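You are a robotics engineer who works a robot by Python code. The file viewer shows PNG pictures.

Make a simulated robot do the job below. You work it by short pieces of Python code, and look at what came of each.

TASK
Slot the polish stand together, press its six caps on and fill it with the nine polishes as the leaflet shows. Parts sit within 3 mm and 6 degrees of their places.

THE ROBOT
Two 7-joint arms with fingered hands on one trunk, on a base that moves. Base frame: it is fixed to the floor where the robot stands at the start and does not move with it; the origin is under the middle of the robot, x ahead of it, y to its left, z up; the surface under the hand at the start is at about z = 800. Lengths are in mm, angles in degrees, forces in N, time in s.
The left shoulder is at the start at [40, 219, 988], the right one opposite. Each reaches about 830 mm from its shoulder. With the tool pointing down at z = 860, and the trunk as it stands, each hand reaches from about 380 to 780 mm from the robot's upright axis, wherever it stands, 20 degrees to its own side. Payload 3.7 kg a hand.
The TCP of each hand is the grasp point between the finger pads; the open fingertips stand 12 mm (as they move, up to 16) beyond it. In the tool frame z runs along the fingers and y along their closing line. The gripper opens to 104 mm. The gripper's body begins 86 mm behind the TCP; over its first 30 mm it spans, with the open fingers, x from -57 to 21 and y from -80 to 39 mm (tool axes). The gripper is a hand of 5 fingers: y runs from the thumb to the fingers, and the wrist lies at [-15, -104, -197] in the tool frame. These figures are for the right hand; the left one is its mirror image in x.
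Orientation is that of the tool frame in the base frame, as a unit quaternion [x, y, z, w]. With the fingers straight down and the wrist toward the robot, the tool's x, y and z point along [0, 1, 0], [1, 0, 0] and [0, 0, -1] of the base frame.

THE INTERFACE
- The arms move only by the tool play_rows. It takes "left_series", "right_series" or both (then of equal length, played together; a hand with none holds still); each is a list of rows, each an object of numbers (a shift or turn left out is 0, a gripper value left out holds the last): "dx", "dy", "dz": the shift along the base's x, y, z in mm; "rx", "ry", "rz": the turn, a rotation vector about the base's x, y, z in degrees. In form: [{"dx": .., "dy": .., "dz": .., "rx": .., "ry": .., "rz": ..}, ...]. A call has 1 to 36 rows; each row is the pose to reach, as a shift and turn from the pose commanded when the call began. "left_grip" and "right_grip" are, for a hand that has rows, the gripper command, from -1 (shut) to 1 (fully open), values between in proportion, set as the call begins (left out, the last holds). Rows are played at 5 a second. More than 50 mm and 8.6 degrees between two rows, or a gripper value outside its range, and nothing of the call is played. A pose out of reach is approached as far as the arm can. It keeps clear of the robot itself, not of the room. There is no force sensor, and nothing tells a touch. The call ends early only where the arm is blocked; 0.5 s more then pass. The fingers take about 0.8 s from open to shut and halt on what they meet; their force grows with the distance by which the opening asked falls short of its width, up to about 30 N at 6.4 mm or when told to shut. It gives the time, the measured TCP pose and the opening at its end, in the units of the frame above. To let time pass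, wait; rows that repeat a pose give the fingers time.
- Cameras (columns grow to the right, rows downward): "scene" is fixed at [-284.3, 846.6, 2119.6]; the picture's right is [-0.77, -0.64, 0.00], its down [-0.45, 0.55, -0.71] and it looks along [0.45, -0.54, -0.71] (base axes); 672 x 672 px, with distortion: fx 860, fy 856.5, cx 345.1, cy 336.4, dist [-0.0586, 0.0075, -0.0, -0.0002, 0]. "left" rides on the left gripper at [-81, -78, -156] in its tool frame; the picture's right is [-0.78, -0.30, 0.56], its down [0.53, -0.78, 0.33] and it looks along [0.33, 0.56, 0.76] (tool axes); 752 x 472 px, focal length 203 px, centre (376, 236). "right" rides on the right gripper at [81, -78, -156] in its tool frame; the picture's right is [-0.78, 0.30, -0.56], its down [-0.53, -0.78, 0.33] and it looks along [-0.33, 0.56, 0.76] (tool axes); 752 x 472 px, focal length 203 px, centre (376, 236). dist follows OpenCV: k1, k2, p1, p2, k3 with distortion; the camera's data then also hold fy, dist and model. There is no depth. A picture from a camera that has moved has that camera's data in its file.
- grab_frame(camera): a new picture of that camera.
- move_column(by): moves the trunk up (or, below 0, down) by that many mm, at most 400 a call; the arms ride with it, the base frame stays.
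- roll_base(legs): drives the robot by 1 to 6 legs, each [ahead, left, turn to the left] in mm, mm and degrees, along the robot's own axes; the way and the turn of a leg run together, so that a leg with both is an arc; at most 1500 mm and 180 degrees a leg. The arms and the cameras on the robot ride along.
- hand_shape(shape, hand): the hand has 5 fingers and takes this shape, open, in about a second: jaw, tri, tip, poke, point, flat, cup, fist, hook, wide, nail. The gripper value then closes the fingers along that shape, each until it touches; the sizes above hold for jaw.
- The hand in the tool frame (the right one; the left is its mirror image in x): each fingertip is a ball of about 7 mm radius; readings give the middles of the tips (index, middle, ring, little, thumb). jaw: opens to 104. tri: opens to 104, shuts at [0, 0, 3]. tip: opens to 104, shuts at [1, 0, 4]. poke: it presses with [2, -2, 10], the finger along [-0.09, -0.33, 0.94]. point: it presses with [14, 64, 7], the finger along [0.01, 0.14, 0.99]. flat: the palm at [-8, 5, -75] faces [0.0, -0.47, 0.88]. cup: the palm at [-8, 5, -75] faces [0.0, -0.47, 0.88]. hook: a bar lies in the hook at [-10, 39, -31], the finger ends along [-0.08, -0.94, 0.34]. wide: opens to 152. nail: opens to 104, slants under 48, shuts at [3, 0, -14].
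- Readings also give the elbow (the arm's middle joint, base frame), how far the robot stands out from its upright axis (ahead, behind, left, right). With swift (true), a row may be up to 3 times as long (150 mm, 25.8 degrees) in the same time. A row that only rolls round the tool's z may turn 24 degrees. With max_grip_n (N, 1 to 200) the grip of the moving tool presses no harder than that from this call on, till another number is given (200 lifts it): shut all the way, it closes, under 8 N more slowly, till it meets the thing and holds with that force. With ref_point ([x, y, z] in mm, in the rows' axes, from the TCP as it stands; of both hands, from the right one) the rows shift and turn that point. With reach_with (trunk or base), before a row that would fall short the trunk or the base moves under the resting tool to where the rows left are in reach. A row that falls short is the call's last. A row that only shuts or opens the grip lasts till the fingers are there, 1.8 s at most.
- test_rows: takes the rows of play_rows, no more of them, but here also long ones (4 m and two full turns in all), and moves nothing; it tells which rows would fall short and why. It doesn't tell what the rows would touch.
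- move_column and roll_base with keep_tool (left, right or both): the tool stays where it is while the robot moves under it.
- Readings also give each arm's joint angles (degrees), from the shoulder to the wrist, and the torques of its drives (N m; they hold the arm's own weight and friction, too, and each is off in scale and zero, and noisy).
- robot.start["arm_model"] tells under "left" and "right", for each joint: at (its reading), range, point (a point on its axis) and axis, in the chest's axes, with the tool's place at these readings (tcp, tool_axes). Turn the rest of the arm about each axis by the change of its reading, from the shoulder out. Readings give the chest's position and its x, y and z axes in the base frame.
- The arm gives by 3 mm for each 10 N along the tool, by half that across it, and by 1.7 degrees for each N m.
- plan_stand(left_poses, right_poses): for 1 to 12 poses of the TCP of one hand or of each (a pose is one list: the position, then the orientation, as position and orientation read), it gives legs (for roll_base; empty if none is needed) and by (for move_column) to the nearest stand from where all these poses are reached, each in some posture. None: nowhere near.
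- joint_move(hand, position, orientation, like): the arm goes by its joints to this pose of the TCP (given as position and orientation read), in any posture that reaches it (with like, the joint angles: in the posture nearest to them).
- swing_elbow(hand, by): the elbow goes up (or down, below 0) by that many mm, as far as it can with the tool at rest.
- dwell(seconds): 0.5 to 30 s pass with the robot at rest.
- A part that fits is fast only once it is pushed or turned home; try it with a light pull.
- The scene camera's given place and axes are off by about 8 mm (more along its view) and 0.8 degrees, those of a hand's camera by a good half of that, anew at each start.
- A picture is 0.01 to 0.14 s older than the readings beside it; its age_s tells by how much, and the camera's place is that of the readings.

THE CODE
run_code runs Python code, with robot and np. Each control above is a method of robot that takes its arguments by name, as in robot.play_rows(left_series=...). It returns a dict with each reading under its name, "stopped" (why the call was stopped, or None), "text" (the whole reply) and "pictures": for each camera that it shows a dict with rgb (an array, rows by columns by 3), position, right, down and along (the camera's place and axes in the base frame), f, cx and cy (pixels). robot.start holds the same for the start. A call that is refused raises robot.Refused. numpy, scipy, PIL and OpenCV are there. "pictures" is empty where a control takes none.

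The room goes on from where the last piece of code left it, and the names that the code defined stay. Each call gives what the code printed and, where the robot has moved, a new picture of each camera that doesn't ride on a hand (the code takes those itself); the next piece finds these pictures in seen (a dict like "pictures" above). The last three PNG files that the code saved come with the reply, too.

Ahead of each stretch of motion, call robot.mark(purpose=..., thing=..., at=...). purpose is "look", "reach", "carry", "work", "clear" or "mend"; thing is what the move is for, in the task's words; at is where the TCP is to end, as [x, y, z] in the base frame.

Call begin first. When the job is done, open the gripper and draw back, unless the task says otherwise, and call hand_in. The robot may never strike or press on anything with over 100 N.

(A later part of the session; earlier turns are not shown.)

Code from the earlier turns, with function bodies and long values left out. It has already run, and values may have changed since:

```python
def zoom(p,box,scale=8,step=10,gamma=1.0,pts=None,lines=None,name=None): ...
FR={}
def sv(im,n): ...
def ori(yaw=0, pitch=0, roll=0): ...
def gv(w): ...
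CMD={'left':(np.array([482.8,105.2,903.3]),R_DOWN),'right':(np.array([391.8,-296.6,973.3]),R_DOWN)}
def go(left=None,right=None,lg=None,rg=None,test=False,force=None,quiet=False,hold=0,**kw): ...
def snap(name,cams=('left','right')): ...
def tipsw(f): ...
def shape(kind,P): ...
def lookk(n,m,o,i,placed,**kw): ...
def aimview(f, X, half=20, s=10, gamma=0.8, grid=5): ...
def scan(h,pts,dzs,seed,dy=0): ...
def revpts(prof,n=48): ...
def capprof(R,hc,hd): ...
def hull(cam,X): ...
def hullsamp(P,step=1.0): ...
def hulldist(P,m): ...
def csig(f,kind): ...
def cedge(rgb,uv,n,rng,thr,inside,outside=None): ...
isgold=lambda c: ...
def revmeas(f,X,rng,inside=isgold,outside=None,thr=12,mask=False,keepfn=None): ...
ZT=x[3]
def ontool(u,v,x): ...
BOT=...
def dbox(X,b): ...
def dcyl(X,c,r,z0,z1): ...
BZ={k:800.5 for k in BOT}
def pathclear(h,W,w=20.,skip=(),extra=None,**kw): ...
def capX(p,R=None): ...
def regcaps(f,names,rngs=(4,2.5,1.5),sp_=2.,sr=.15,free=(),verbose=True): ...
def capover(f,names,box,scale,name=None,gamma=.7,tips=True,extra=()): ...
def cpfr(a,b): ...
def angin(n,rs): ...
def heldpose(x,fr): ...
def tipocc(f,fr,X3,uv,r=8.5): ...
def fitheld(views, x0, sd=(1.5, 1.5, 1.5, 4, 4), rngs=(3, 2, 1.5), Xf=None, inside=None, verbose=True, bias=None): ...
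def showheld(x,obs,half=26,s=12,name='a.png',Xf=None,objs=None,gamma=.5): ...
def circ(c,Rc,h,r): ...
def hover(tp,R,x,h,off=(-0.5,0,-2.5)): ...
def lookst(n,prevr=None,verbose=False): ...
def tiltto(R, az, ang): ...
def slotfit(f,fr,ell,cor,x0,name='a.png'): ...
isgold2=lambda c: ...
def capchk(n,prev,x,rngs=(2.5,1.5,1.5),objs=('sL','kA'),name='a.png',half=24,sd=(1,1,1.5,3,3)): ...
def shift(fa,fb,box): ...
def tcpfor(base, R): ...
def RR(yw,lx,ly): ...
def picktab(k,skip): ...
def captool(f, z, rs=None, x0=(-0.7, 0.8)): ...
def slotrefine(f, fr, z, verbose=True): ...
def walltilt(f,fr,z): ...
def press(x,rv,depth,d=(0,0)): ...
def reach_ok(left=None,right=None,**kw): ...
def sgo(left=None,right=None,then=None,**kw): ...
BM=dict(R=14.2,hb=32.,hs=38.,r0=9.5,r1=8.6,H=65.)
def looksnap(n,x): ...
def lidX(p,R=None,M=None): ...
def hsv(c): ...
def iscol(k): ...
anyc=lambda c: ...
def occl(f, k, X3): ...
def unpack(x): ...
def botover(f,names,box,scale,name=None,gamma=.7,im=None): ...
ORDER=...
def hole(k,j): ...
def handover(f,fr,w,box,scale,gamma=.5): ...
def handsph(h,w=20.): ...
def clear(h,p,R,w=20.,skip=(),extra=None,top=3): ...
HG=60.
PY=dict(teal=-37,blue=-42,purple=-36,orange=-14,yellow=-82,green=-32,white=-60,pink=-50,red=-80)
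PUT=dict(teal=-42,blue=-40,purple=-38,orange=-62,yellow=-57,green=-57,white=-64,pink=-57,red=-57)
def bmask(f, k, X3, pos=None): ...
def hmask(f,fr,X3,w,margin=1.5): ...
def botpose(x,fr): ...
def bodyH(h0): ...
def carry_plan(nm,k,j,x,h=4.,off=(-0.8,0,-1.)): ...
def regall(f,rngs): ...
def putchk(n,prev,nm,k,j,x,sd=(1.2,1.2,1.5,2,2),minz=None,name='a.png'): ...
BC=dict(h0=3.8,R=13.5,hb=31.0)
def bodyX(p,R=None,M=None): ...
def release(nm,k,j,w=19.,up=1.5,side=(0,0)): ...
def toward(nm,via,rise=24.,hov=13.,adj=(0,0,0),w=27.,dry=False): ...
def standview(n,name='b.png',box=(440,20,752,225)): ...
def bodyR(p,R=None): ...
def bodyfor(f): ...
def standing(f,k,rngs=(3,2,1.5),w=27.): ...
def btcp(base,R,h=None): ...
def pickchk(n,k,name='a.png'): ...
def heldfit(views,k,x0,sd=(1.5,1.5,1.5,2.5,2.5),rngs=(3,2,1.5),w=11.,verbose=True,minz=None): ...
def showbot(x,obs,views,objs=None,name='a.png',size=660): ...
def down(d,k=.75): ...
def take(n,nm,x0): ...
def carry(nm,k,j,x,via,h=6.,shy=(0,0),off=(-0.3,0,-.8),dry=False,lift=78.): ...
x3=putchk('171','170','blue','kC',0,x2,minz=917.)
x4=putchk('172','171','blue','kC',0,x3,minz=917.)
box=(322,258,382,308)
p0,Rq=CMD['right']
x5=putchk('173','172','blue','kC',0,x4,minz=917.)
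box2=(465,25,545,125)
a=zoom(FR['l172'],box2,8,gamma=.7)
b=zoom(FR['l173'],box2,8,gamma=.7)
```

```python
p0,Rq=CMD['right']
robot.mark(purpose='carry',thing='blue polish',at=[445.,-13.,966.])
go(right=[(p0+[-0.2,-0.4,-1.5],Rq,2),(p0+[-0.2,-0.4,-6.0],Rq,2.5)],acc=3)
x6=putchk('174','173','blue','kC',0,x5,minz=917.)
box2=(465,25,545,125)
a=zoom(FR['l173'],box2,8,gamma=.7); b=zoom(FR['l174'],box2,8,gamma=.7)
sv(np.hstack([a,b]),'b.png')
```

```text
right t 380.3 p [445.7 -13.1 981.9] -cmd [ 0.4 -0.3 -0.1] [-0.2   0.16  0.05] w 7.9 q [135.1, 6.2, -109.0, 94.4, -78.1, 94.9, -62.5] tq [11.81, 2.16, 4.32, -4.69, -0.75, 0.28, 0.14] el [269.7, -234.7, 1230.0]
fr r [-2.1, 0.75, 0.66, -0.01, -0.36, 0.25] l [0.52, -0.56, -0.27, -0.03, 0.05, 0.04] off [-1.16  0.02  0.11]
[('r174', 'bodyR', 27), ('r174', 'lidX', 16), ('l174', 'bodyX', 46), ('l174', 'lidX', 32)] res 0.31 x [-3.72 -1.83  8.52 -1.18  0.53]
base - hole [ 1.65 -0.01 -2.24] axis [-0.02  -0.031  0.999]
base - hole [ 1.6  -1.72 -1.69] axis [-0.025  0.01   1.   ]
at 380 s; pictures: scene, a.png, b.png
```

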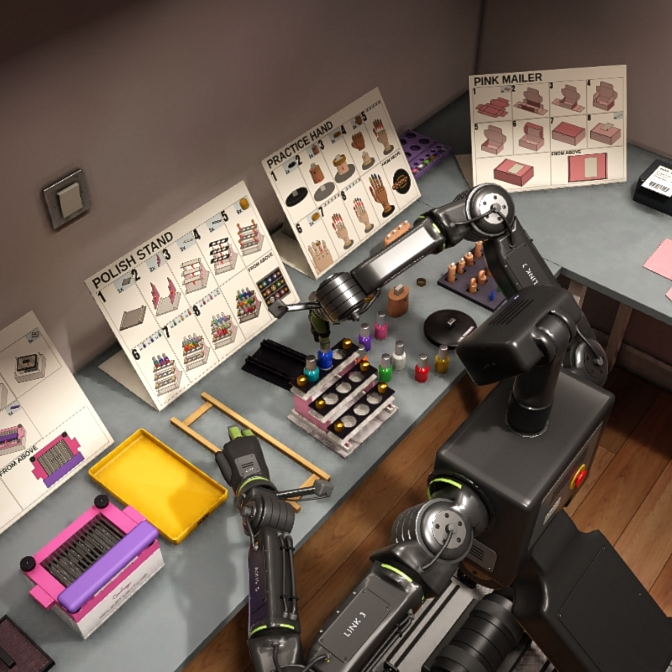

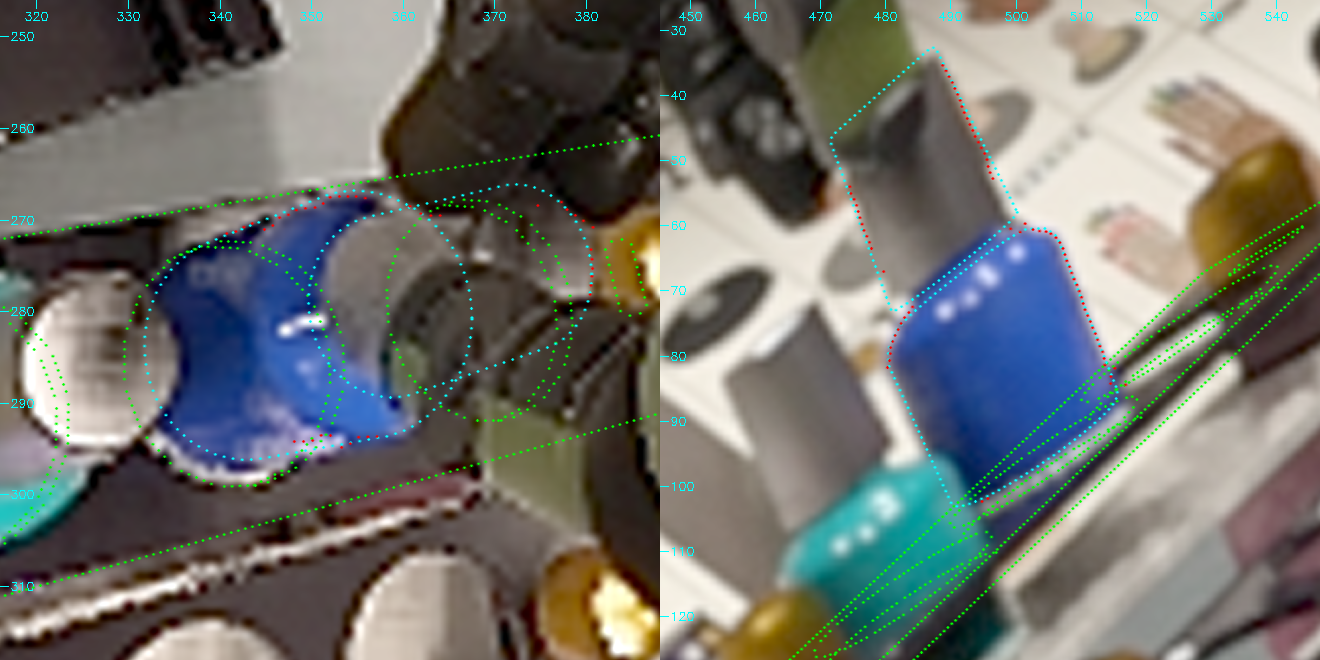

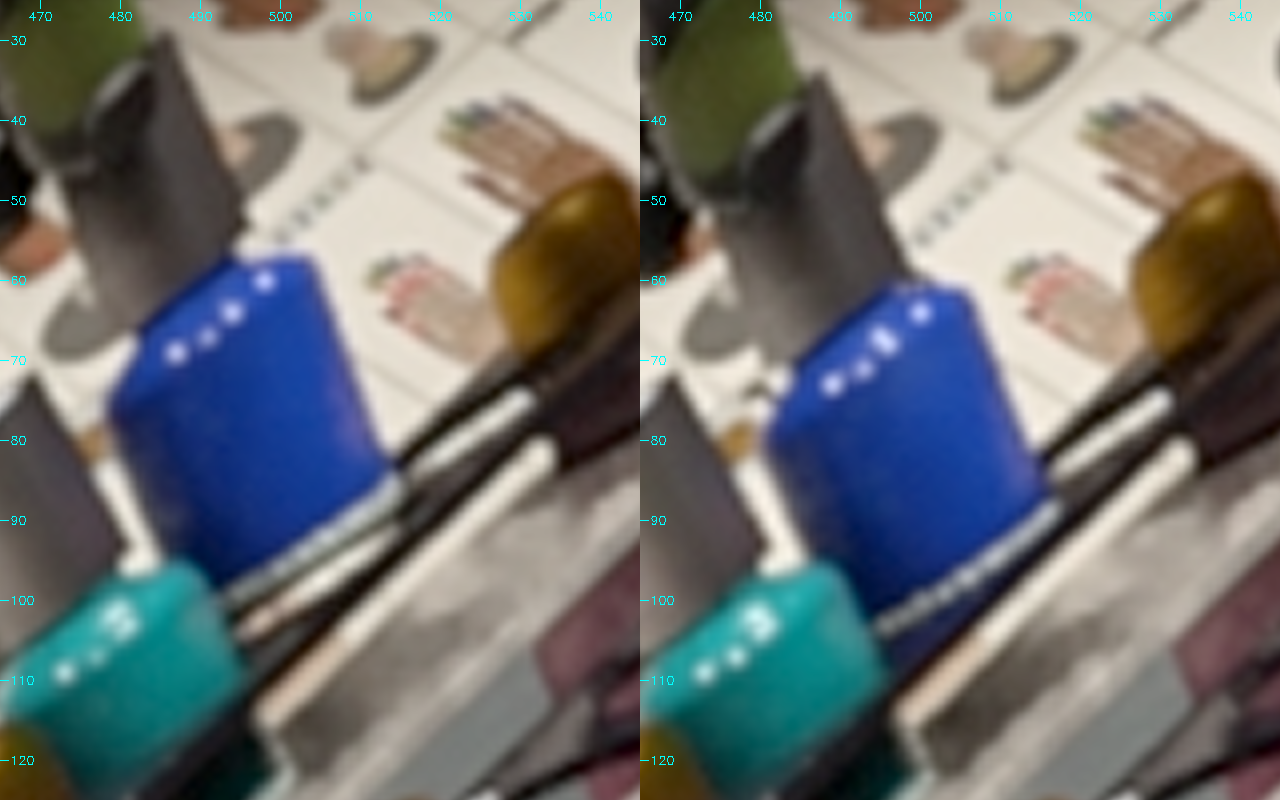

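```python
p0,Rq=CMD['right']
go(right=[(p0+[-0.6,0.6,-6],Rq,4),(p0+[-1.0,0.8,-17.6],Rq,5)],acc=3)
x7=putchk('175','174','blue','kC',0,x6,minz=918.)
```

```text
right t 381.8 p [444.4 -11.5 966.4] -cmd [0.1 0.5 2. ] [-0.06 -0.15  0.05] w 8.3 q [133.8, 6.0, -109.7, 96.1, -79.3, 93.6, -60.4] tq [10.57, 1.92, 3.6, -3.98, -0.04, 0.33, 0.03] el [273.4, -234.1, 1221.1]
fr r [-1.43, 3.45, -2.01, -0.38, -0.26, 0.17] l [0.83, -0.48, -0.64, -0.07, 0.09, 0.03] off [-0.32  1.7   0.72]
[('r175', 'bodyR', 14), ('r175', 'lidX', 25), ('l175', 'bodyX', 20), ('l175', 'lidX', 32)] res 0.38 x [-4.42 -1.76  7.88 -1.48 -0.21]
base - hole [  1.49   0.35 -18.67] axis [-0.026  0.016  1.   ]
base - hole [  0.85  -1.03 -18.02] axis [-0.022  0.029  0.999]
at 382 s; pictures: scene, a.png
```

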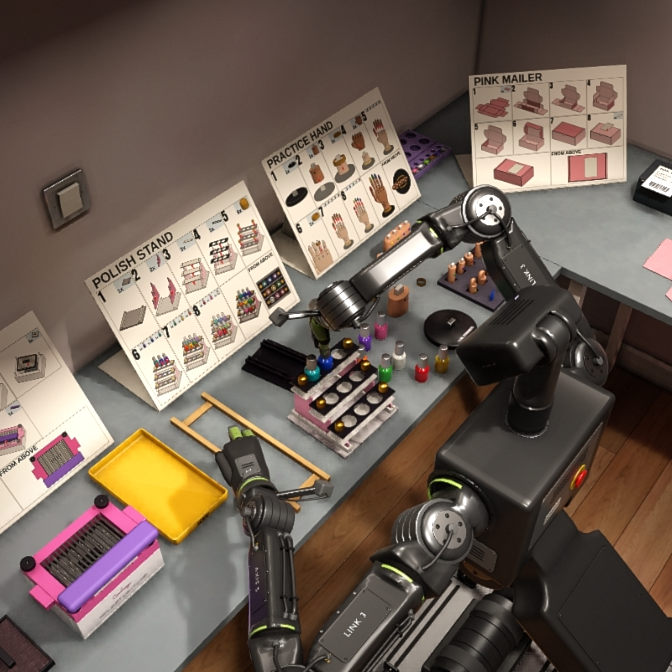

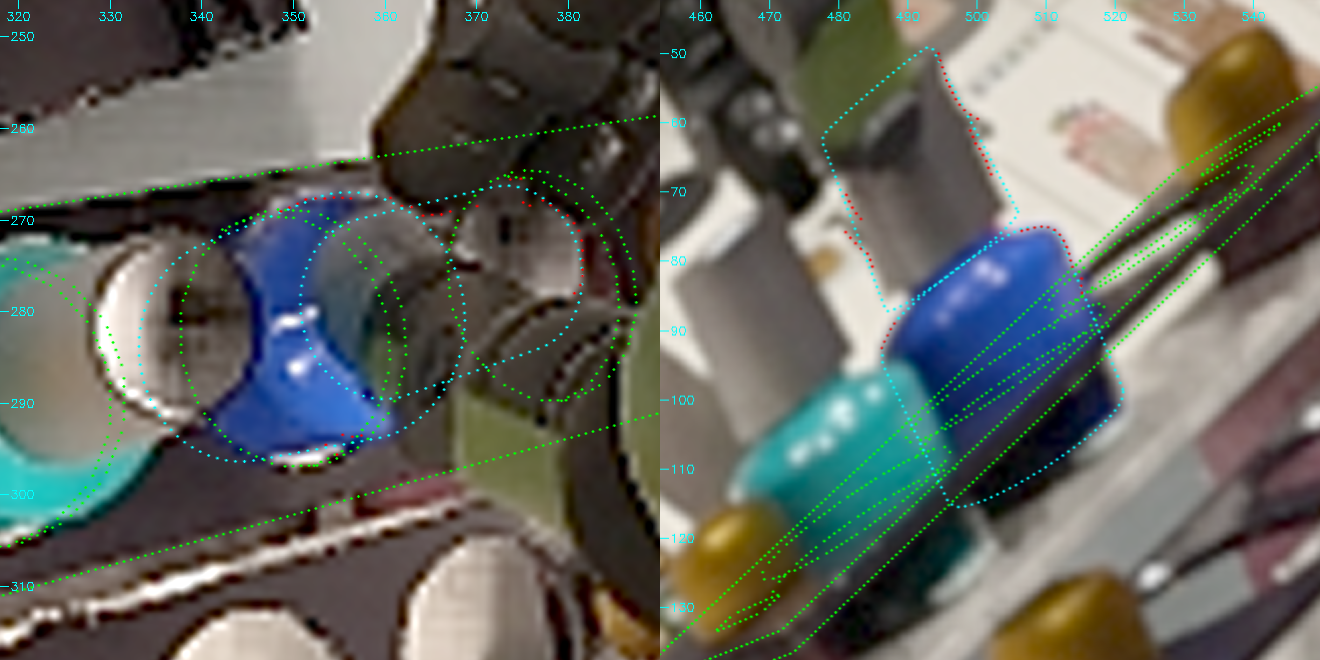

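```python
release('blue','kC',0,w=21)
print(HG, ZT)
snap('176'); standview('176')
```

```text
right t 382.7 p [445.  -12.2 965.5] -cmd [ 0.7 -0.2 -0.4] [-0.1  -0.05  0.05] w 20.5 q [133.7, 6.0, -109.7, 96.1, -79.2, 93.6, -60.5] tq [12.19, 2.74, 3.77, -4.3, -0.61, 0.41, 0.05] el [273.4, -234.1, 1221.1]
60.0 800.3950947508237
at 383 s; pictures: scene, b.png
```

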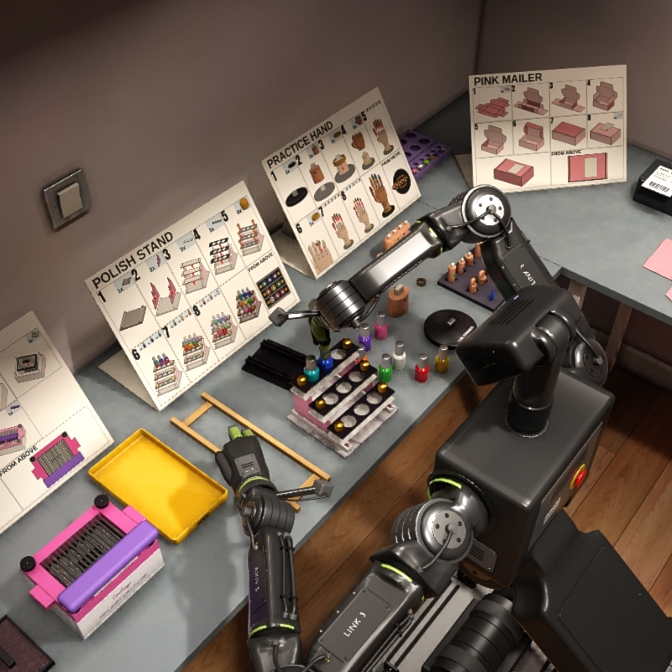

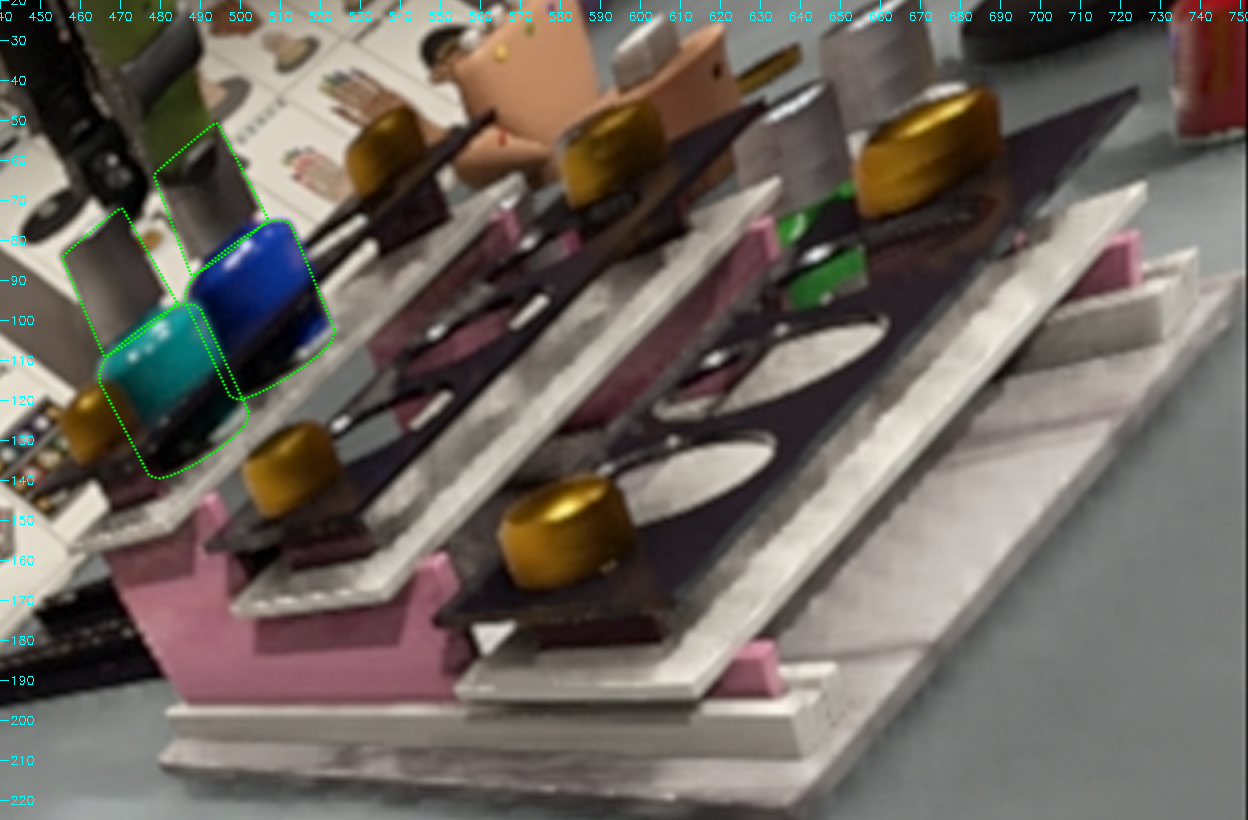

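```python
print(ORDER)
B0=dict(BOT); Z0=dict(BZ)
for nm,k,j in ORDER[2:]:
    row=[]
    for dz in (0,-3,-6):
        R=ori(PY[nm]); pt=btcp(np.r_[BOT[nm],ZT],R)+[0,0,dz]
        a=clear('right',pt,R,25,skip=(nm,),top=1)[0]
        R=ori(PUT[nm]); pp=btcp(hole(k,j)-[0,0,19.9],R)+[0,0,dz]
        b=clear('right',pp,R,19,skip=(nm,),top=1)[0]; c=clear('right',pp,R,9,skip=(nm,),top=1)[0]
        row.append('%d: pick %.0f%s put %.0f%s / %.0f%s'%(dz,a[0],a[1][:3],b[0],b[1][:3],c[0],c[1][:3]))
    print(nm,' | '.join(row))
    hb=hole(k,j)-[0,0,19.9]; BOT[nm]=hb[:2]; BZ[nm]=hb[2]
BOT.clear(); BOT.update(B0); BZ.clear(); BZ.update(Z0)
```

```text
[('teal', 'kC', 1), ('blue', 'kC', 0), ('purple', 'kC', -1), ('orange', 'kB', 1), ('yellow', 'kB', 0), ('green', 'kB', -1), ('white', 'kA', 1), ('pink', 'kA', 0), ('red', 'kA', -1)]
purple 0: pick 19pin put 13blu / 13blu | -3: pick 18pin put 13blu / 13blu | -6: pick 17ora put 11s4 / 11s4
orange 0: pick 14kC put 7kC / 9kC | -3: pick 13kC put 5kC / 7kC | -6: pick 12kC put 4kC / 6kC
yellow 0: pick 12red put 6ora / 8blu | -3: pick 11red put 5kC / 7blu | -6: pick 10red put 3kC / 6kC
green 0: pick 16whi put 6yel / 8pur | -3: pick 15whi put 5kC / 7pur | -6: pick 15whi put 3kC / 6kC
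white 0: pick 33red put 7kB / 9kB | -3: pick 33red put 5kB / 7kB | -6: pick 32red put 4kB / 6kB
pink 0: pick 18wri put 6whi / 7yel | -3: pick 17wri put 4kB / 6yel | -6: pick 17wri put 3kB / 5kB
red 0: pick 59pur put 6pin / 7gre | -3: pick 57pur put 4kB / 6gre | -6: pick 54pur put 3kB / 5kB
at 383 s; pictures: none, as the robot has not moved
```

```python
DZ=-3.
via=[((456,-75,992),ori(-39)),((470,-150,968),ori(-37))]
W,th=toward('purple',via,adj=(0,0,DZ),hov=16.)
print([ (w[0].round(0).tolist()) for w in W])
print(reach_ok(right=W+th))
```

```text
8blu 16blu 18blu 29blu 41s4 50s4 61s4 43pur 23pur 12pur 6pur 4pur 4pur
[[444.0, -12.0, 990.0], [456.0, -75.0, 992.0], [470.0, -150.0, 968.0], [475.0, -184.0, 924.0], [475.0, -184.0, 892.0], [475.0, -184.0, 878.0]]
13 rows every row is in reach
True
at 383 s; pictures: scene
```

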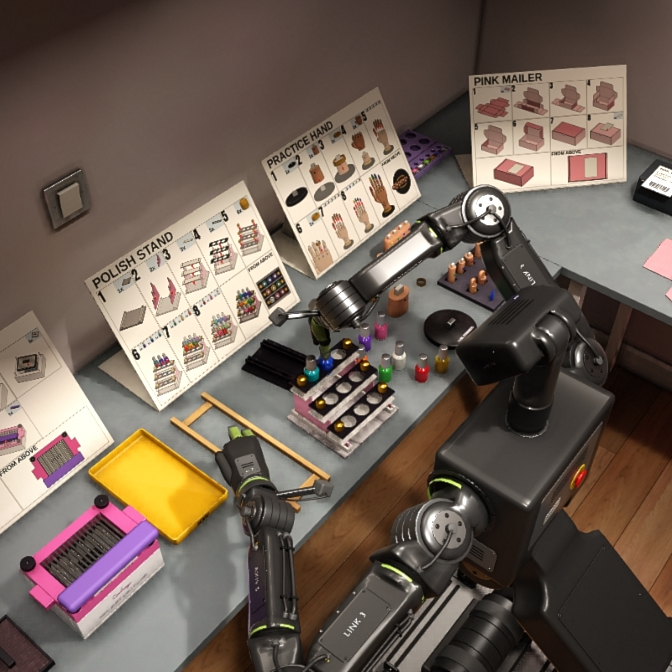

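```python
sgo(right=W,then=th,rg=gv(27))
d=pickchk('177','purple')
```

```text
13 rows every row is in reach
right t 385.3 p [ 475.6 -181.6  876.4] -cmd [ 1.   2.5 -1.2] [-0.    0.26  0.  ] w 28.0 q [128.3, 34.1, -123.2, 115.5, -100.6, 81.7, -67.2] tq [12.36, -2.84, 5.43, -3.52, -0.62, 0.33, 0.07] el [261.6, -381.7, 1168.3]
purple seen at [ 474.7 -184.9] vs [ 474.8 -184.6] [48, 39] grip point in tool [-2.   0.5 15.7] move [ -1.   -1.4 -12.2]
at 385 s; pictures: scene, a.png
```

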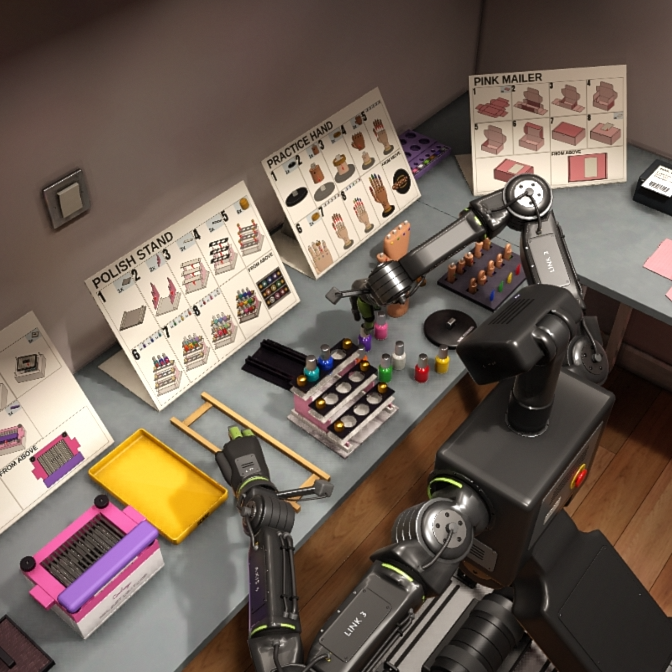

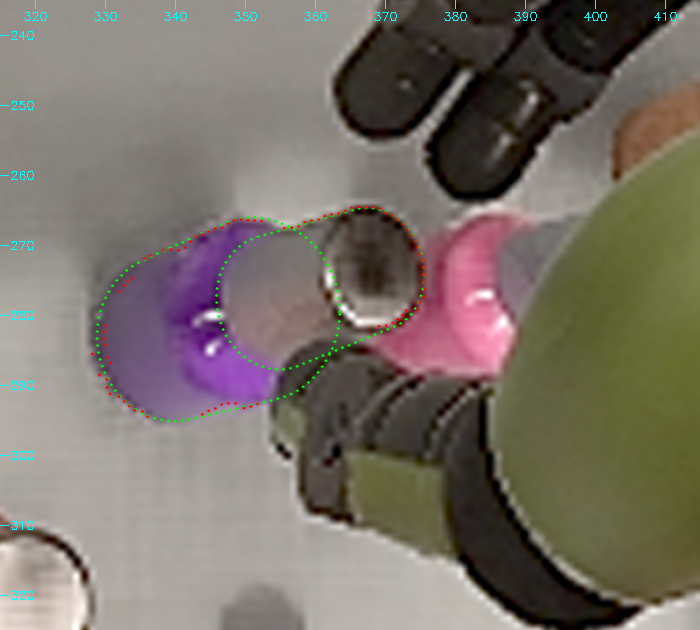

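```python
down(d+[0,0,DZ],k=.8)
d=pickchk('178','purple')
```

```text
right t 386.5 p [ 474.9 -183.8  861.9] -cmd [ 1.1  1.4 -0.5] [-0.    0.26  0.  ] w 28.0 q [126.7, 34.4, -124.1, 116.6, -102.7, 80.9, -65.4] tq [12.6, -1.78, 5.58, -3.57, -0.67, 0.28, 0.0] el [261.2, -386.3, 1164.2]
purple seen at [ 474.7 -184.1] vs [ 474.8 -184.6] [54, 49] grip point in tool [0.4 0.3 0.7] move [0.3 0.7 2.8]
at 387 s; pictures: scene, a.png
```

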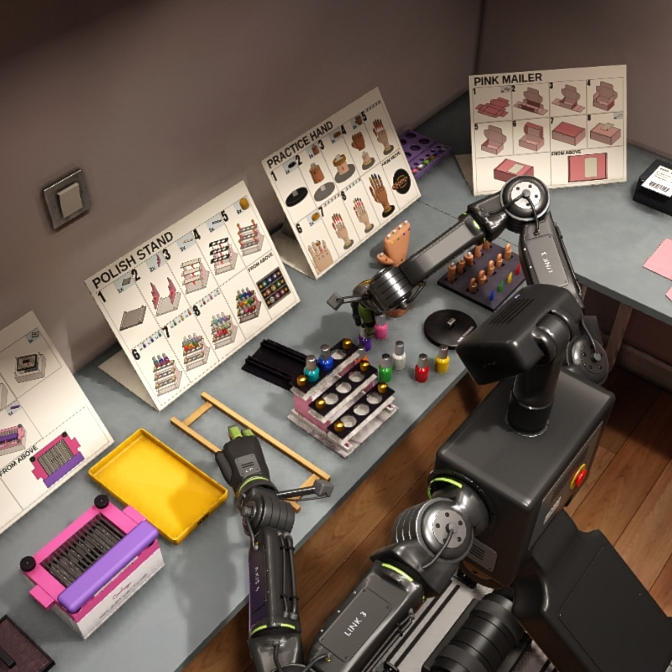

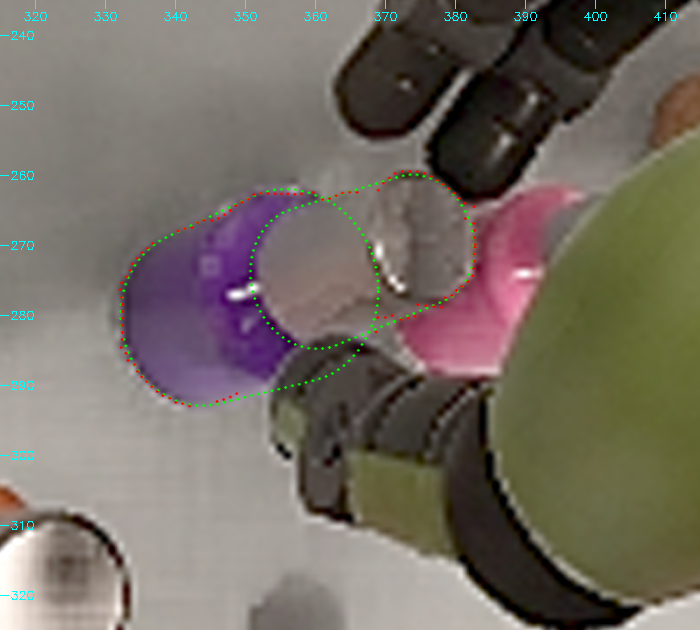

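```python
xb=take('179','purple',[0.4,0.3,0.7,0,0])
via=[((468,-160,985),ori(-37)),((452,-105,1012),ori(-38))]
print(carry('purple','kC',-1,xb,via,h=9,shy=(0,1.),dry=True))
```

```text
right t 388.4 p [ 475.  -184.1  862.1] -cmd [ 1.2  1.1 -0.3] [ 0.05  0.15 -0.25] w 11.2 q [126.7, 34.5, -124.1, 116.6, -102.7, 81.0, -65.5] tq [11.59, -2.86, 5.0, -2.81, -0.61, 0.26, 0.15] el [261.2, -386.3, 1164.2]
  tips [[10.1, 10.7, 4.4], [-8.8, 9.4, 4.0], [-25.2, -5.7, -62.2], [-35.9, -7.2, -67.9], [0.3, -14.2, 2.7]]
[('r179', 'lidX', 35)] res 0.14 x [ 0.3   0.49  0.7  -0.53  0.49]
18pin 19pin 22pin 27pin 37pin 53ora 31s4 16s4 16s4 11s4 5s4 4s4
15 rows every row is in reach
True
at 388 s; pictures: scene, c.png
```

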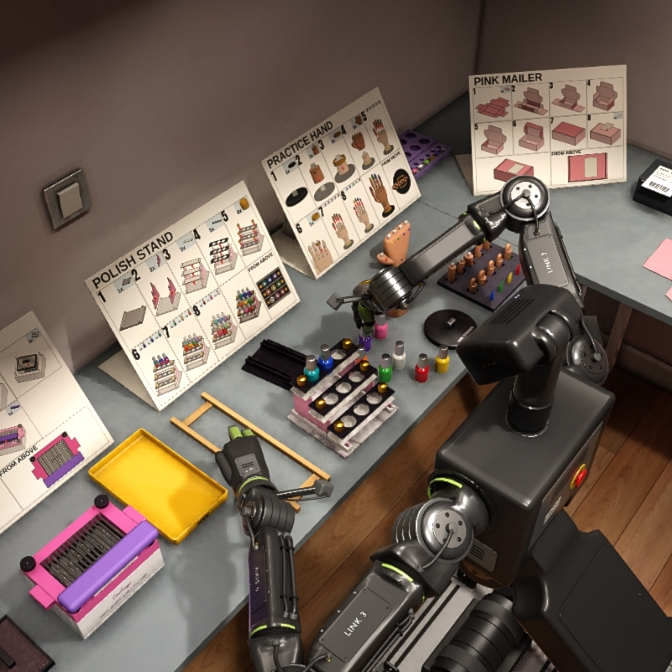

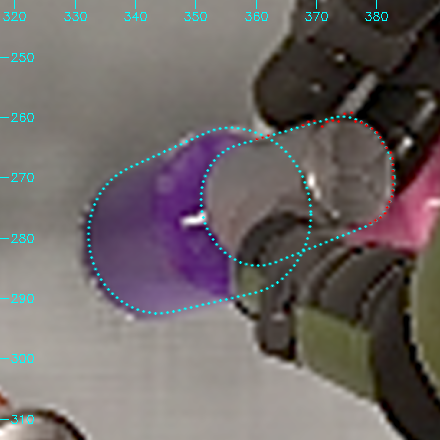

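```python
carry('purple','kC',-1,xb,via,h=8,shy=(0,1.))
x2=putchk('180','175','purple','kC',-1,xb,sd=(1.5,1.5,2.5,2,2),minz=917.)
```

```text
18pin 19pin 22pin 27pin 37pin 53ora 31s4 16s4 15s4 10s4 5s4 4kC
15 rows every row is in reach
right t 391.3 p [438.9 -50.2 985.9] -cmd [1.3 0.1 1.1] [0.1  0.05 0.05] w 10.7 q [137.2, 13.5, -109.9, 101.8, -79.1, 93.0, -64.4] tq [10.98, 1.62, 4.26, -4.93, -0.79, 0.27, 0.1] el [257.4, -274.0, 1233.7]
fr r [-2.63, -1.6, -0.67, 0.19, -0.55, 0.16] l [0.6, -0.55, -0.46, -0.05, 0.06, 0.02] off [-0.84  0.24  0.37]
[('r180', 'bodyR', 43), ('r180', 'lidX', 23), ('l180', 'bodyX', 66), ('l180', 'lidX', 33)] res 0.47 x [ 2.89 -0.9  -0.44 -0.5  -0.57]
base - hole [-0.18  1.54  9.18] axis [-0.018 -0.006  1.   ]
base - hole [-0.42  3.57 10.33] axis [-0.007  0.008  1.   ]
at 391 s; pictures: scene, a.png
```

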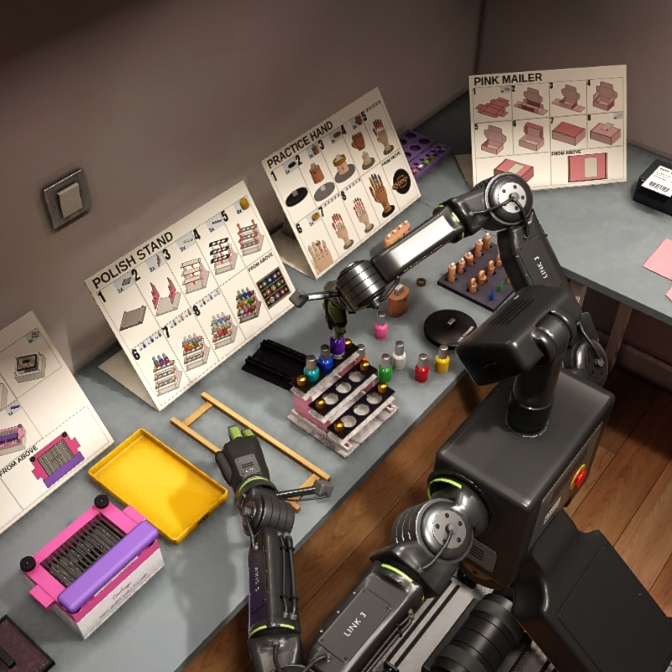

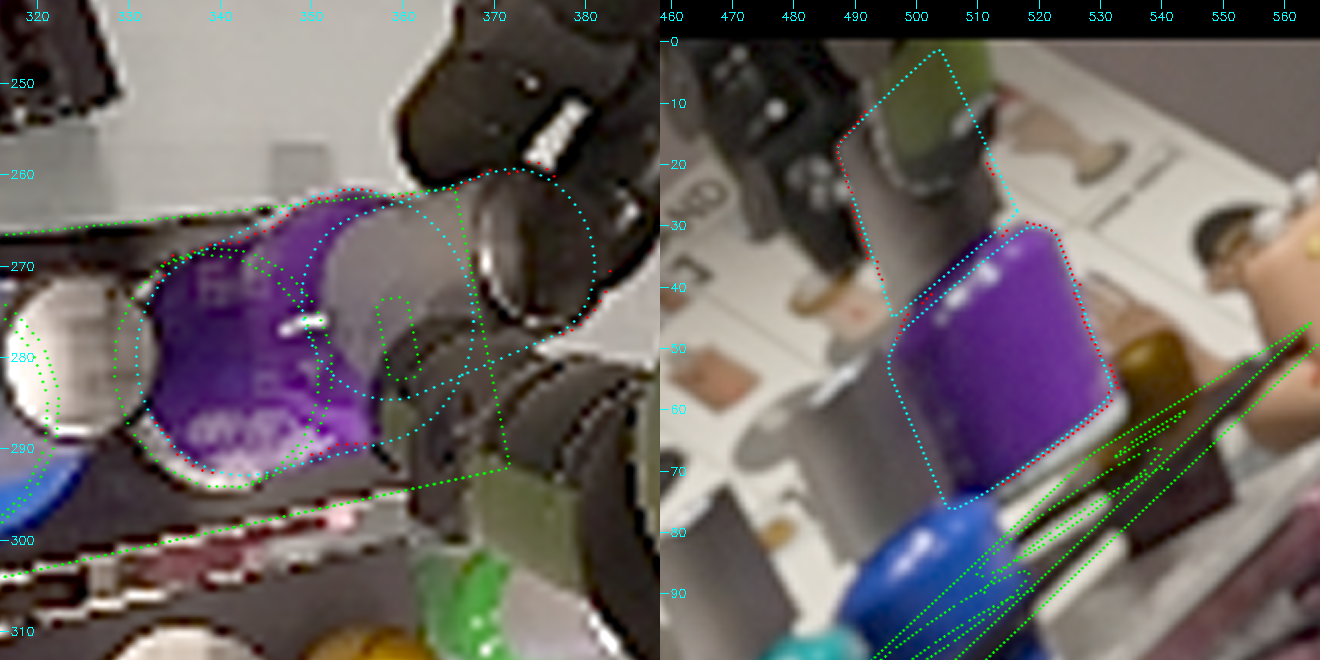

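```python
p0,Rq=CMD['right']
go(right=[(p0+[0,-1.1,-4],Rq,4),(p0+[0,-1.4,-7.0],Rq,3)],acc=3)
x3=putchk('181','180','purple','kC',-1,xb,sd=(1.,1.,1.5,1.5,1.5),minz=917.)
```

```text
right t 392.5 p [438.1 -50.  977.9] -cmd [0.5 1.7 0.1] [0.05 0.15 0.05] w 10.7 q [136.6, 13.6, -110.3, 102.6, -79.8, 92.4, -63.6] tq [11.64, 1.62, 4.26, -4.36, -0.65, 0.29, 0.05] el [263.8, -274.6, 1229.9]
fr r [-2.22, 0.63, -0.65, 0.12, -0.5, 0.03] l [0.44, -0.49, -0.42, -0.05, 0.04, 0.04] off [-0.11  1.03 -0.5 ]
[('r181', 'bodyR', 41), ('r181', 'lidX', 23), ('l181', 'bodyX', 65), ('l181', 'lidX', 29)] res 0.5 x [ 2.9  -0.57 -0.37 -0.61 -1.56]
base - hole [0.49 0.91 1.3 ] axis [-0.018 -0.006  1.   ]
base - hole [-0.01  1.86  2.4 ] axis [0.003 0.024 1.   ]
at 393 s; pictures: scene, a.png
```

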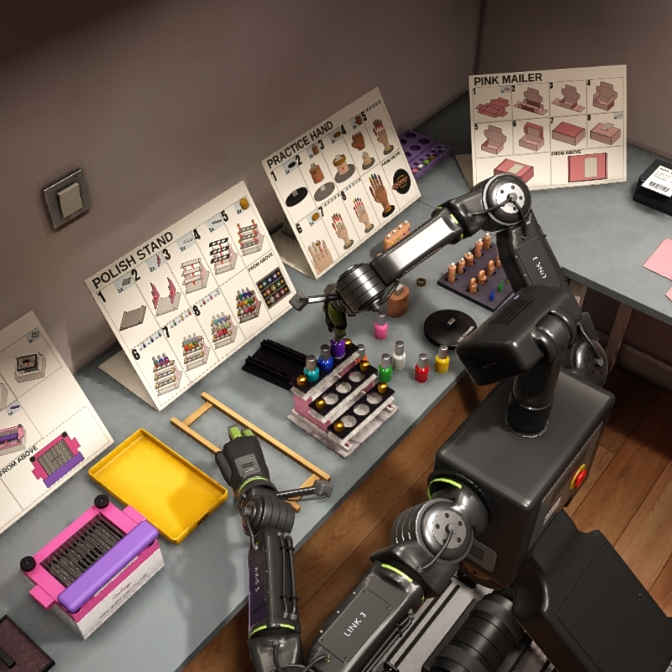

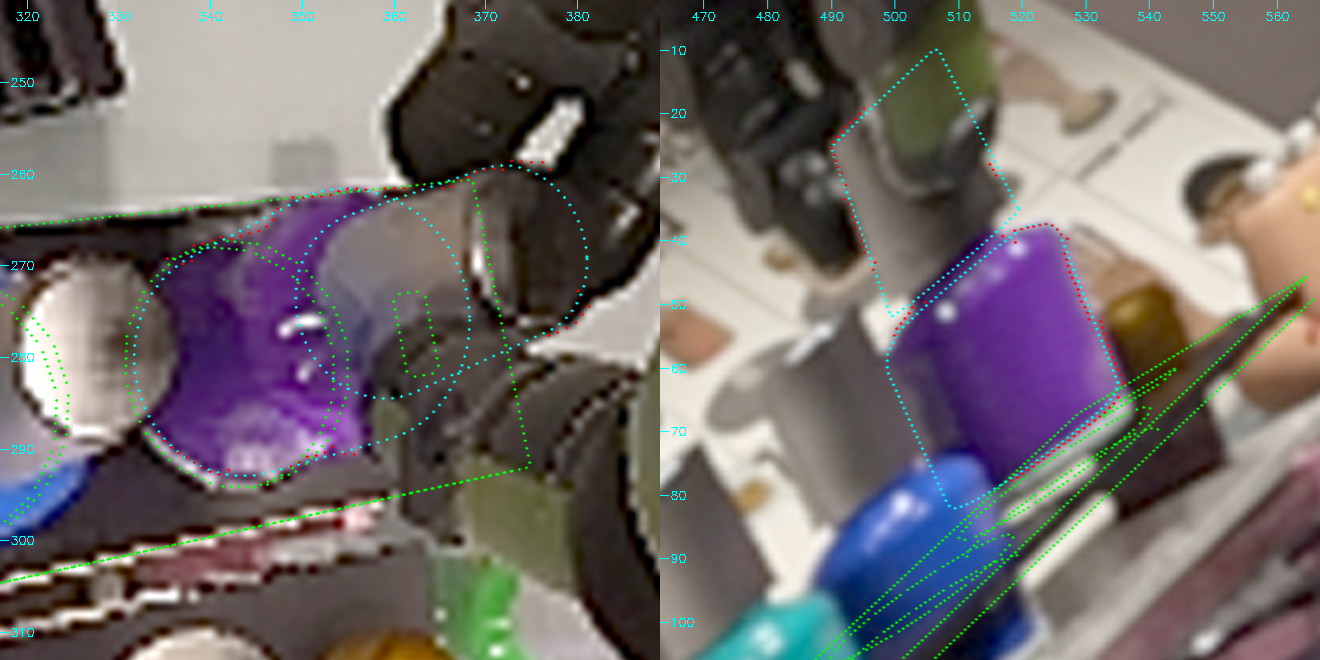

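```python
p0,Rq=CMD['right']
go(right=[(p0+[-0.1,-0.5,-1.0],Rq,1.5),(p0+[-0.1,-0.5,-6.5],Rq,2.5)],acc=3)
x3=putchk('182','181','purple','kC',-1,xb,sd=(.7,.7,1.5,1.,1.),minz=917.)
```

```text
right t 393.6 p [437.8 -50.4 971.9] -cmd [0.3 1.8 0.6] [0.05 0.15 0.05] w 11.2 q [136.2, 13.7, -110.6, 103.5, -80.2, 92.1, -62.7] tq [11.42, 0.6, 4.69, -4.33, -0.74, 0.28, 0.13] el [261.3, -275.1, 1230.7]
fr r [-1.02, -1.81, -0.04, 0.2, -0.34, 0.06] l [0.5, -0.55, -0.37, -0.05, 0.04, 0.03] off [-0.45 -0.04  0.76]
[('r182', 'bodyR', 23), ('r182', 'lidX', 22), ('l182', 'bodyX', 49), ('l182', 'lidX', 30)] res 0.47 x [ 2.26 -0.04 -1.14  0.64 -1.04]
base - hole [-0.05 -0.59 -3.94] axis [-0.016 -0.007  1.   ]
base - hole [-1.23  0.76 -2.09] axis [0.017 0.002 1.   ]
at 394 s; pictures: scene, a.png
```

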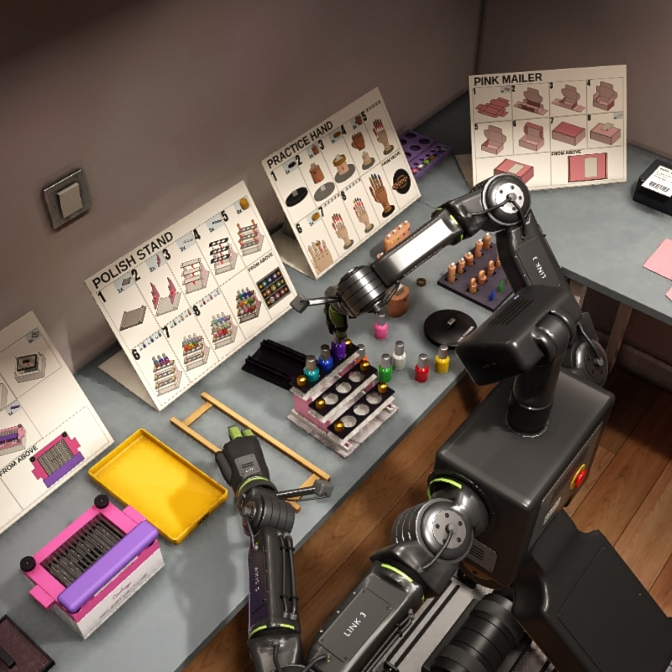

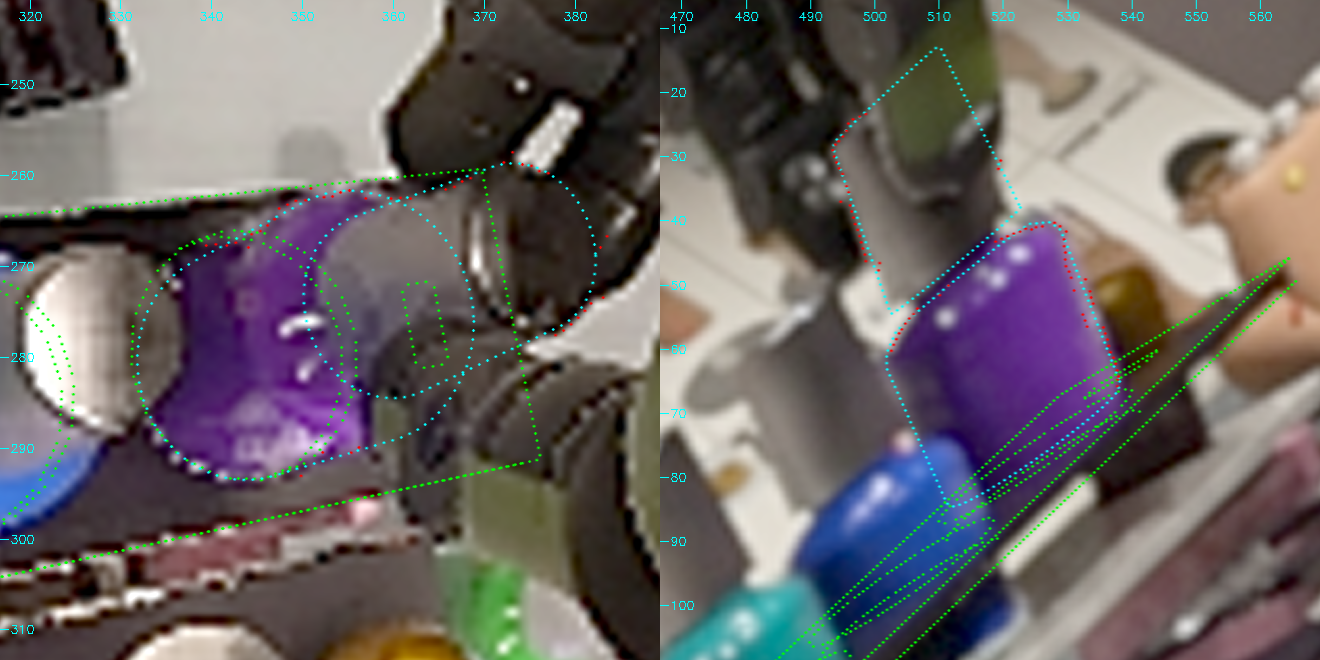

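```python
p0,Rq=CMD['right']
go(right=[(p0+[0.3,0.2,-8],Rq,5),(p0+[0.4,0.3,-16.0],Rq,4)],acc=3)
x3=putchk('183','182','purple','kC',-1,xb,sd=(.7,.7,1.5,1.,1.),minz=918.)
```

```text
right t 394.8 p [438.3 -51.4 957.3] -cmd [0.4 0.5 2. ] [ 0.15 -0.05  0.05] w 11.4 q [134.8, 13.5, -111.4, 104.9, -81.7, 90.9, -60.7] tq [10.03, 1.02, 3.05, -2.99, -0.18, 0.14, 0.04] el [266.1, -277.6, 1223.7]
fr r [-1.82, -0.47, -0.73, 0.06, -0.36, 0.08] l [0.79, -0.51, -0.34, -0.04, 0.09, 0.04] off [-0.56  0.87  0.98]
[('r183', 'bodyR', 14), ('r183', 'lidX', 25), ('l183', 'bodyX', 36), ('l183', 'lidX', 25)] res 0.67 x [ 1.84  0.79 -2.4   1.72 -1.62]
base - hole [  0.45   0.41 -19.71] axis [-0.019 -0.003  1.   ]
base - hole [ -1.61   1.14 -16.57] axis [0.034 0.002 0.999]
at 395 s; pictures: scene, a.png
```

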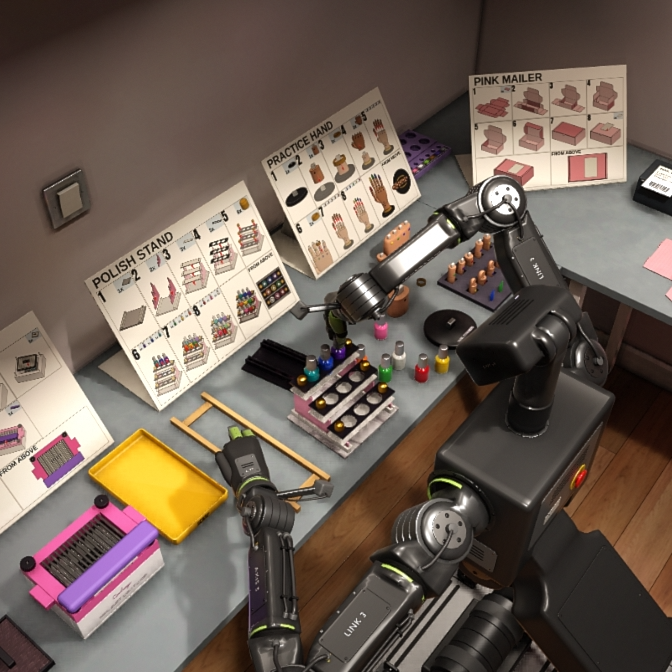

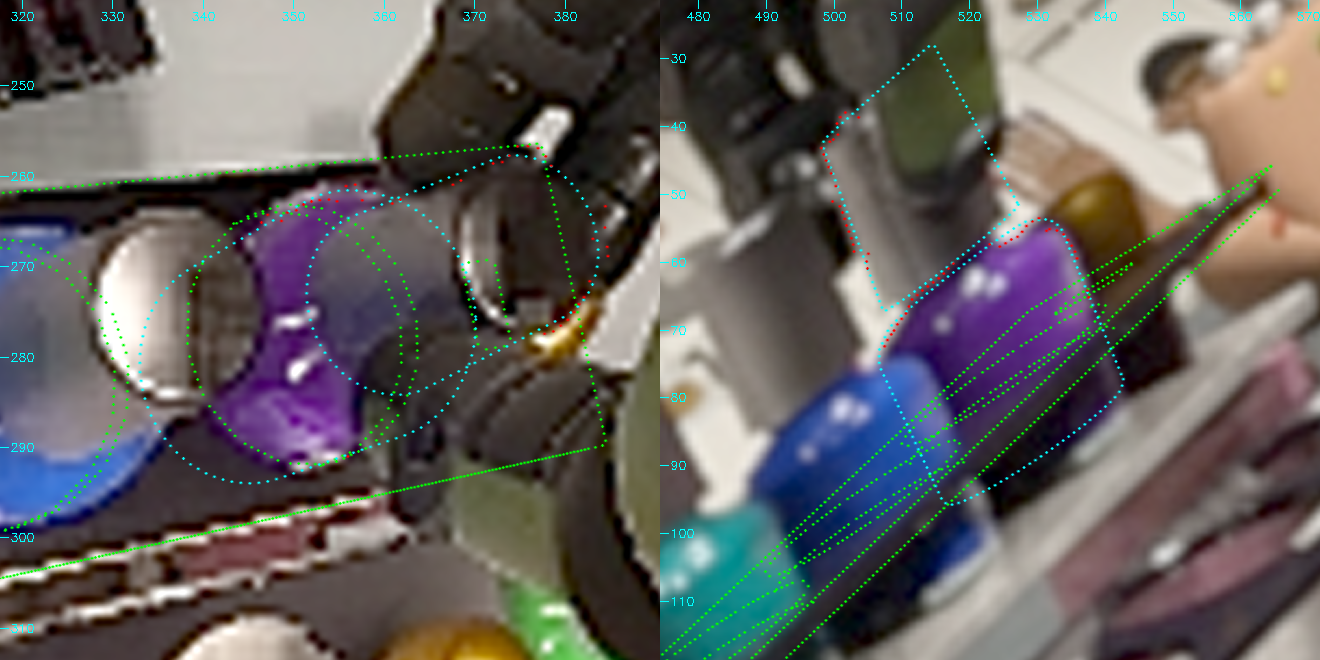

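```python
release('purple','kC',-1,w=21)
snap('184'); standview('184')
via=[((441,-88,985),ori(-30)),((445,-124,962),ori(-19))]
print(toward('orange',via,adj=(0,-0.5,DZ),hov=16.,dry=True))
```

```text
right t 395.7 p [437.8 -51.7 957. ] -cmd [-0.1  0.2  0.2] [0.05 0.15 0.05] w 18.9 q [134.8, 13.6, -111.5, 104.9, -81.6, 90.9, -60.9] tq [11.91, 1.62, 4.91, -4.25, -0.6, 0.4, 0.04] el [266.6, -275.6, 1224.8]
4pur 9pur 11pur 20pur 33s4 30s4 26kC 22ora 11ora 5ora 4ora 3ora
12 rows every row is in reach
True
at 396 s; pictures: scene, b.png
```

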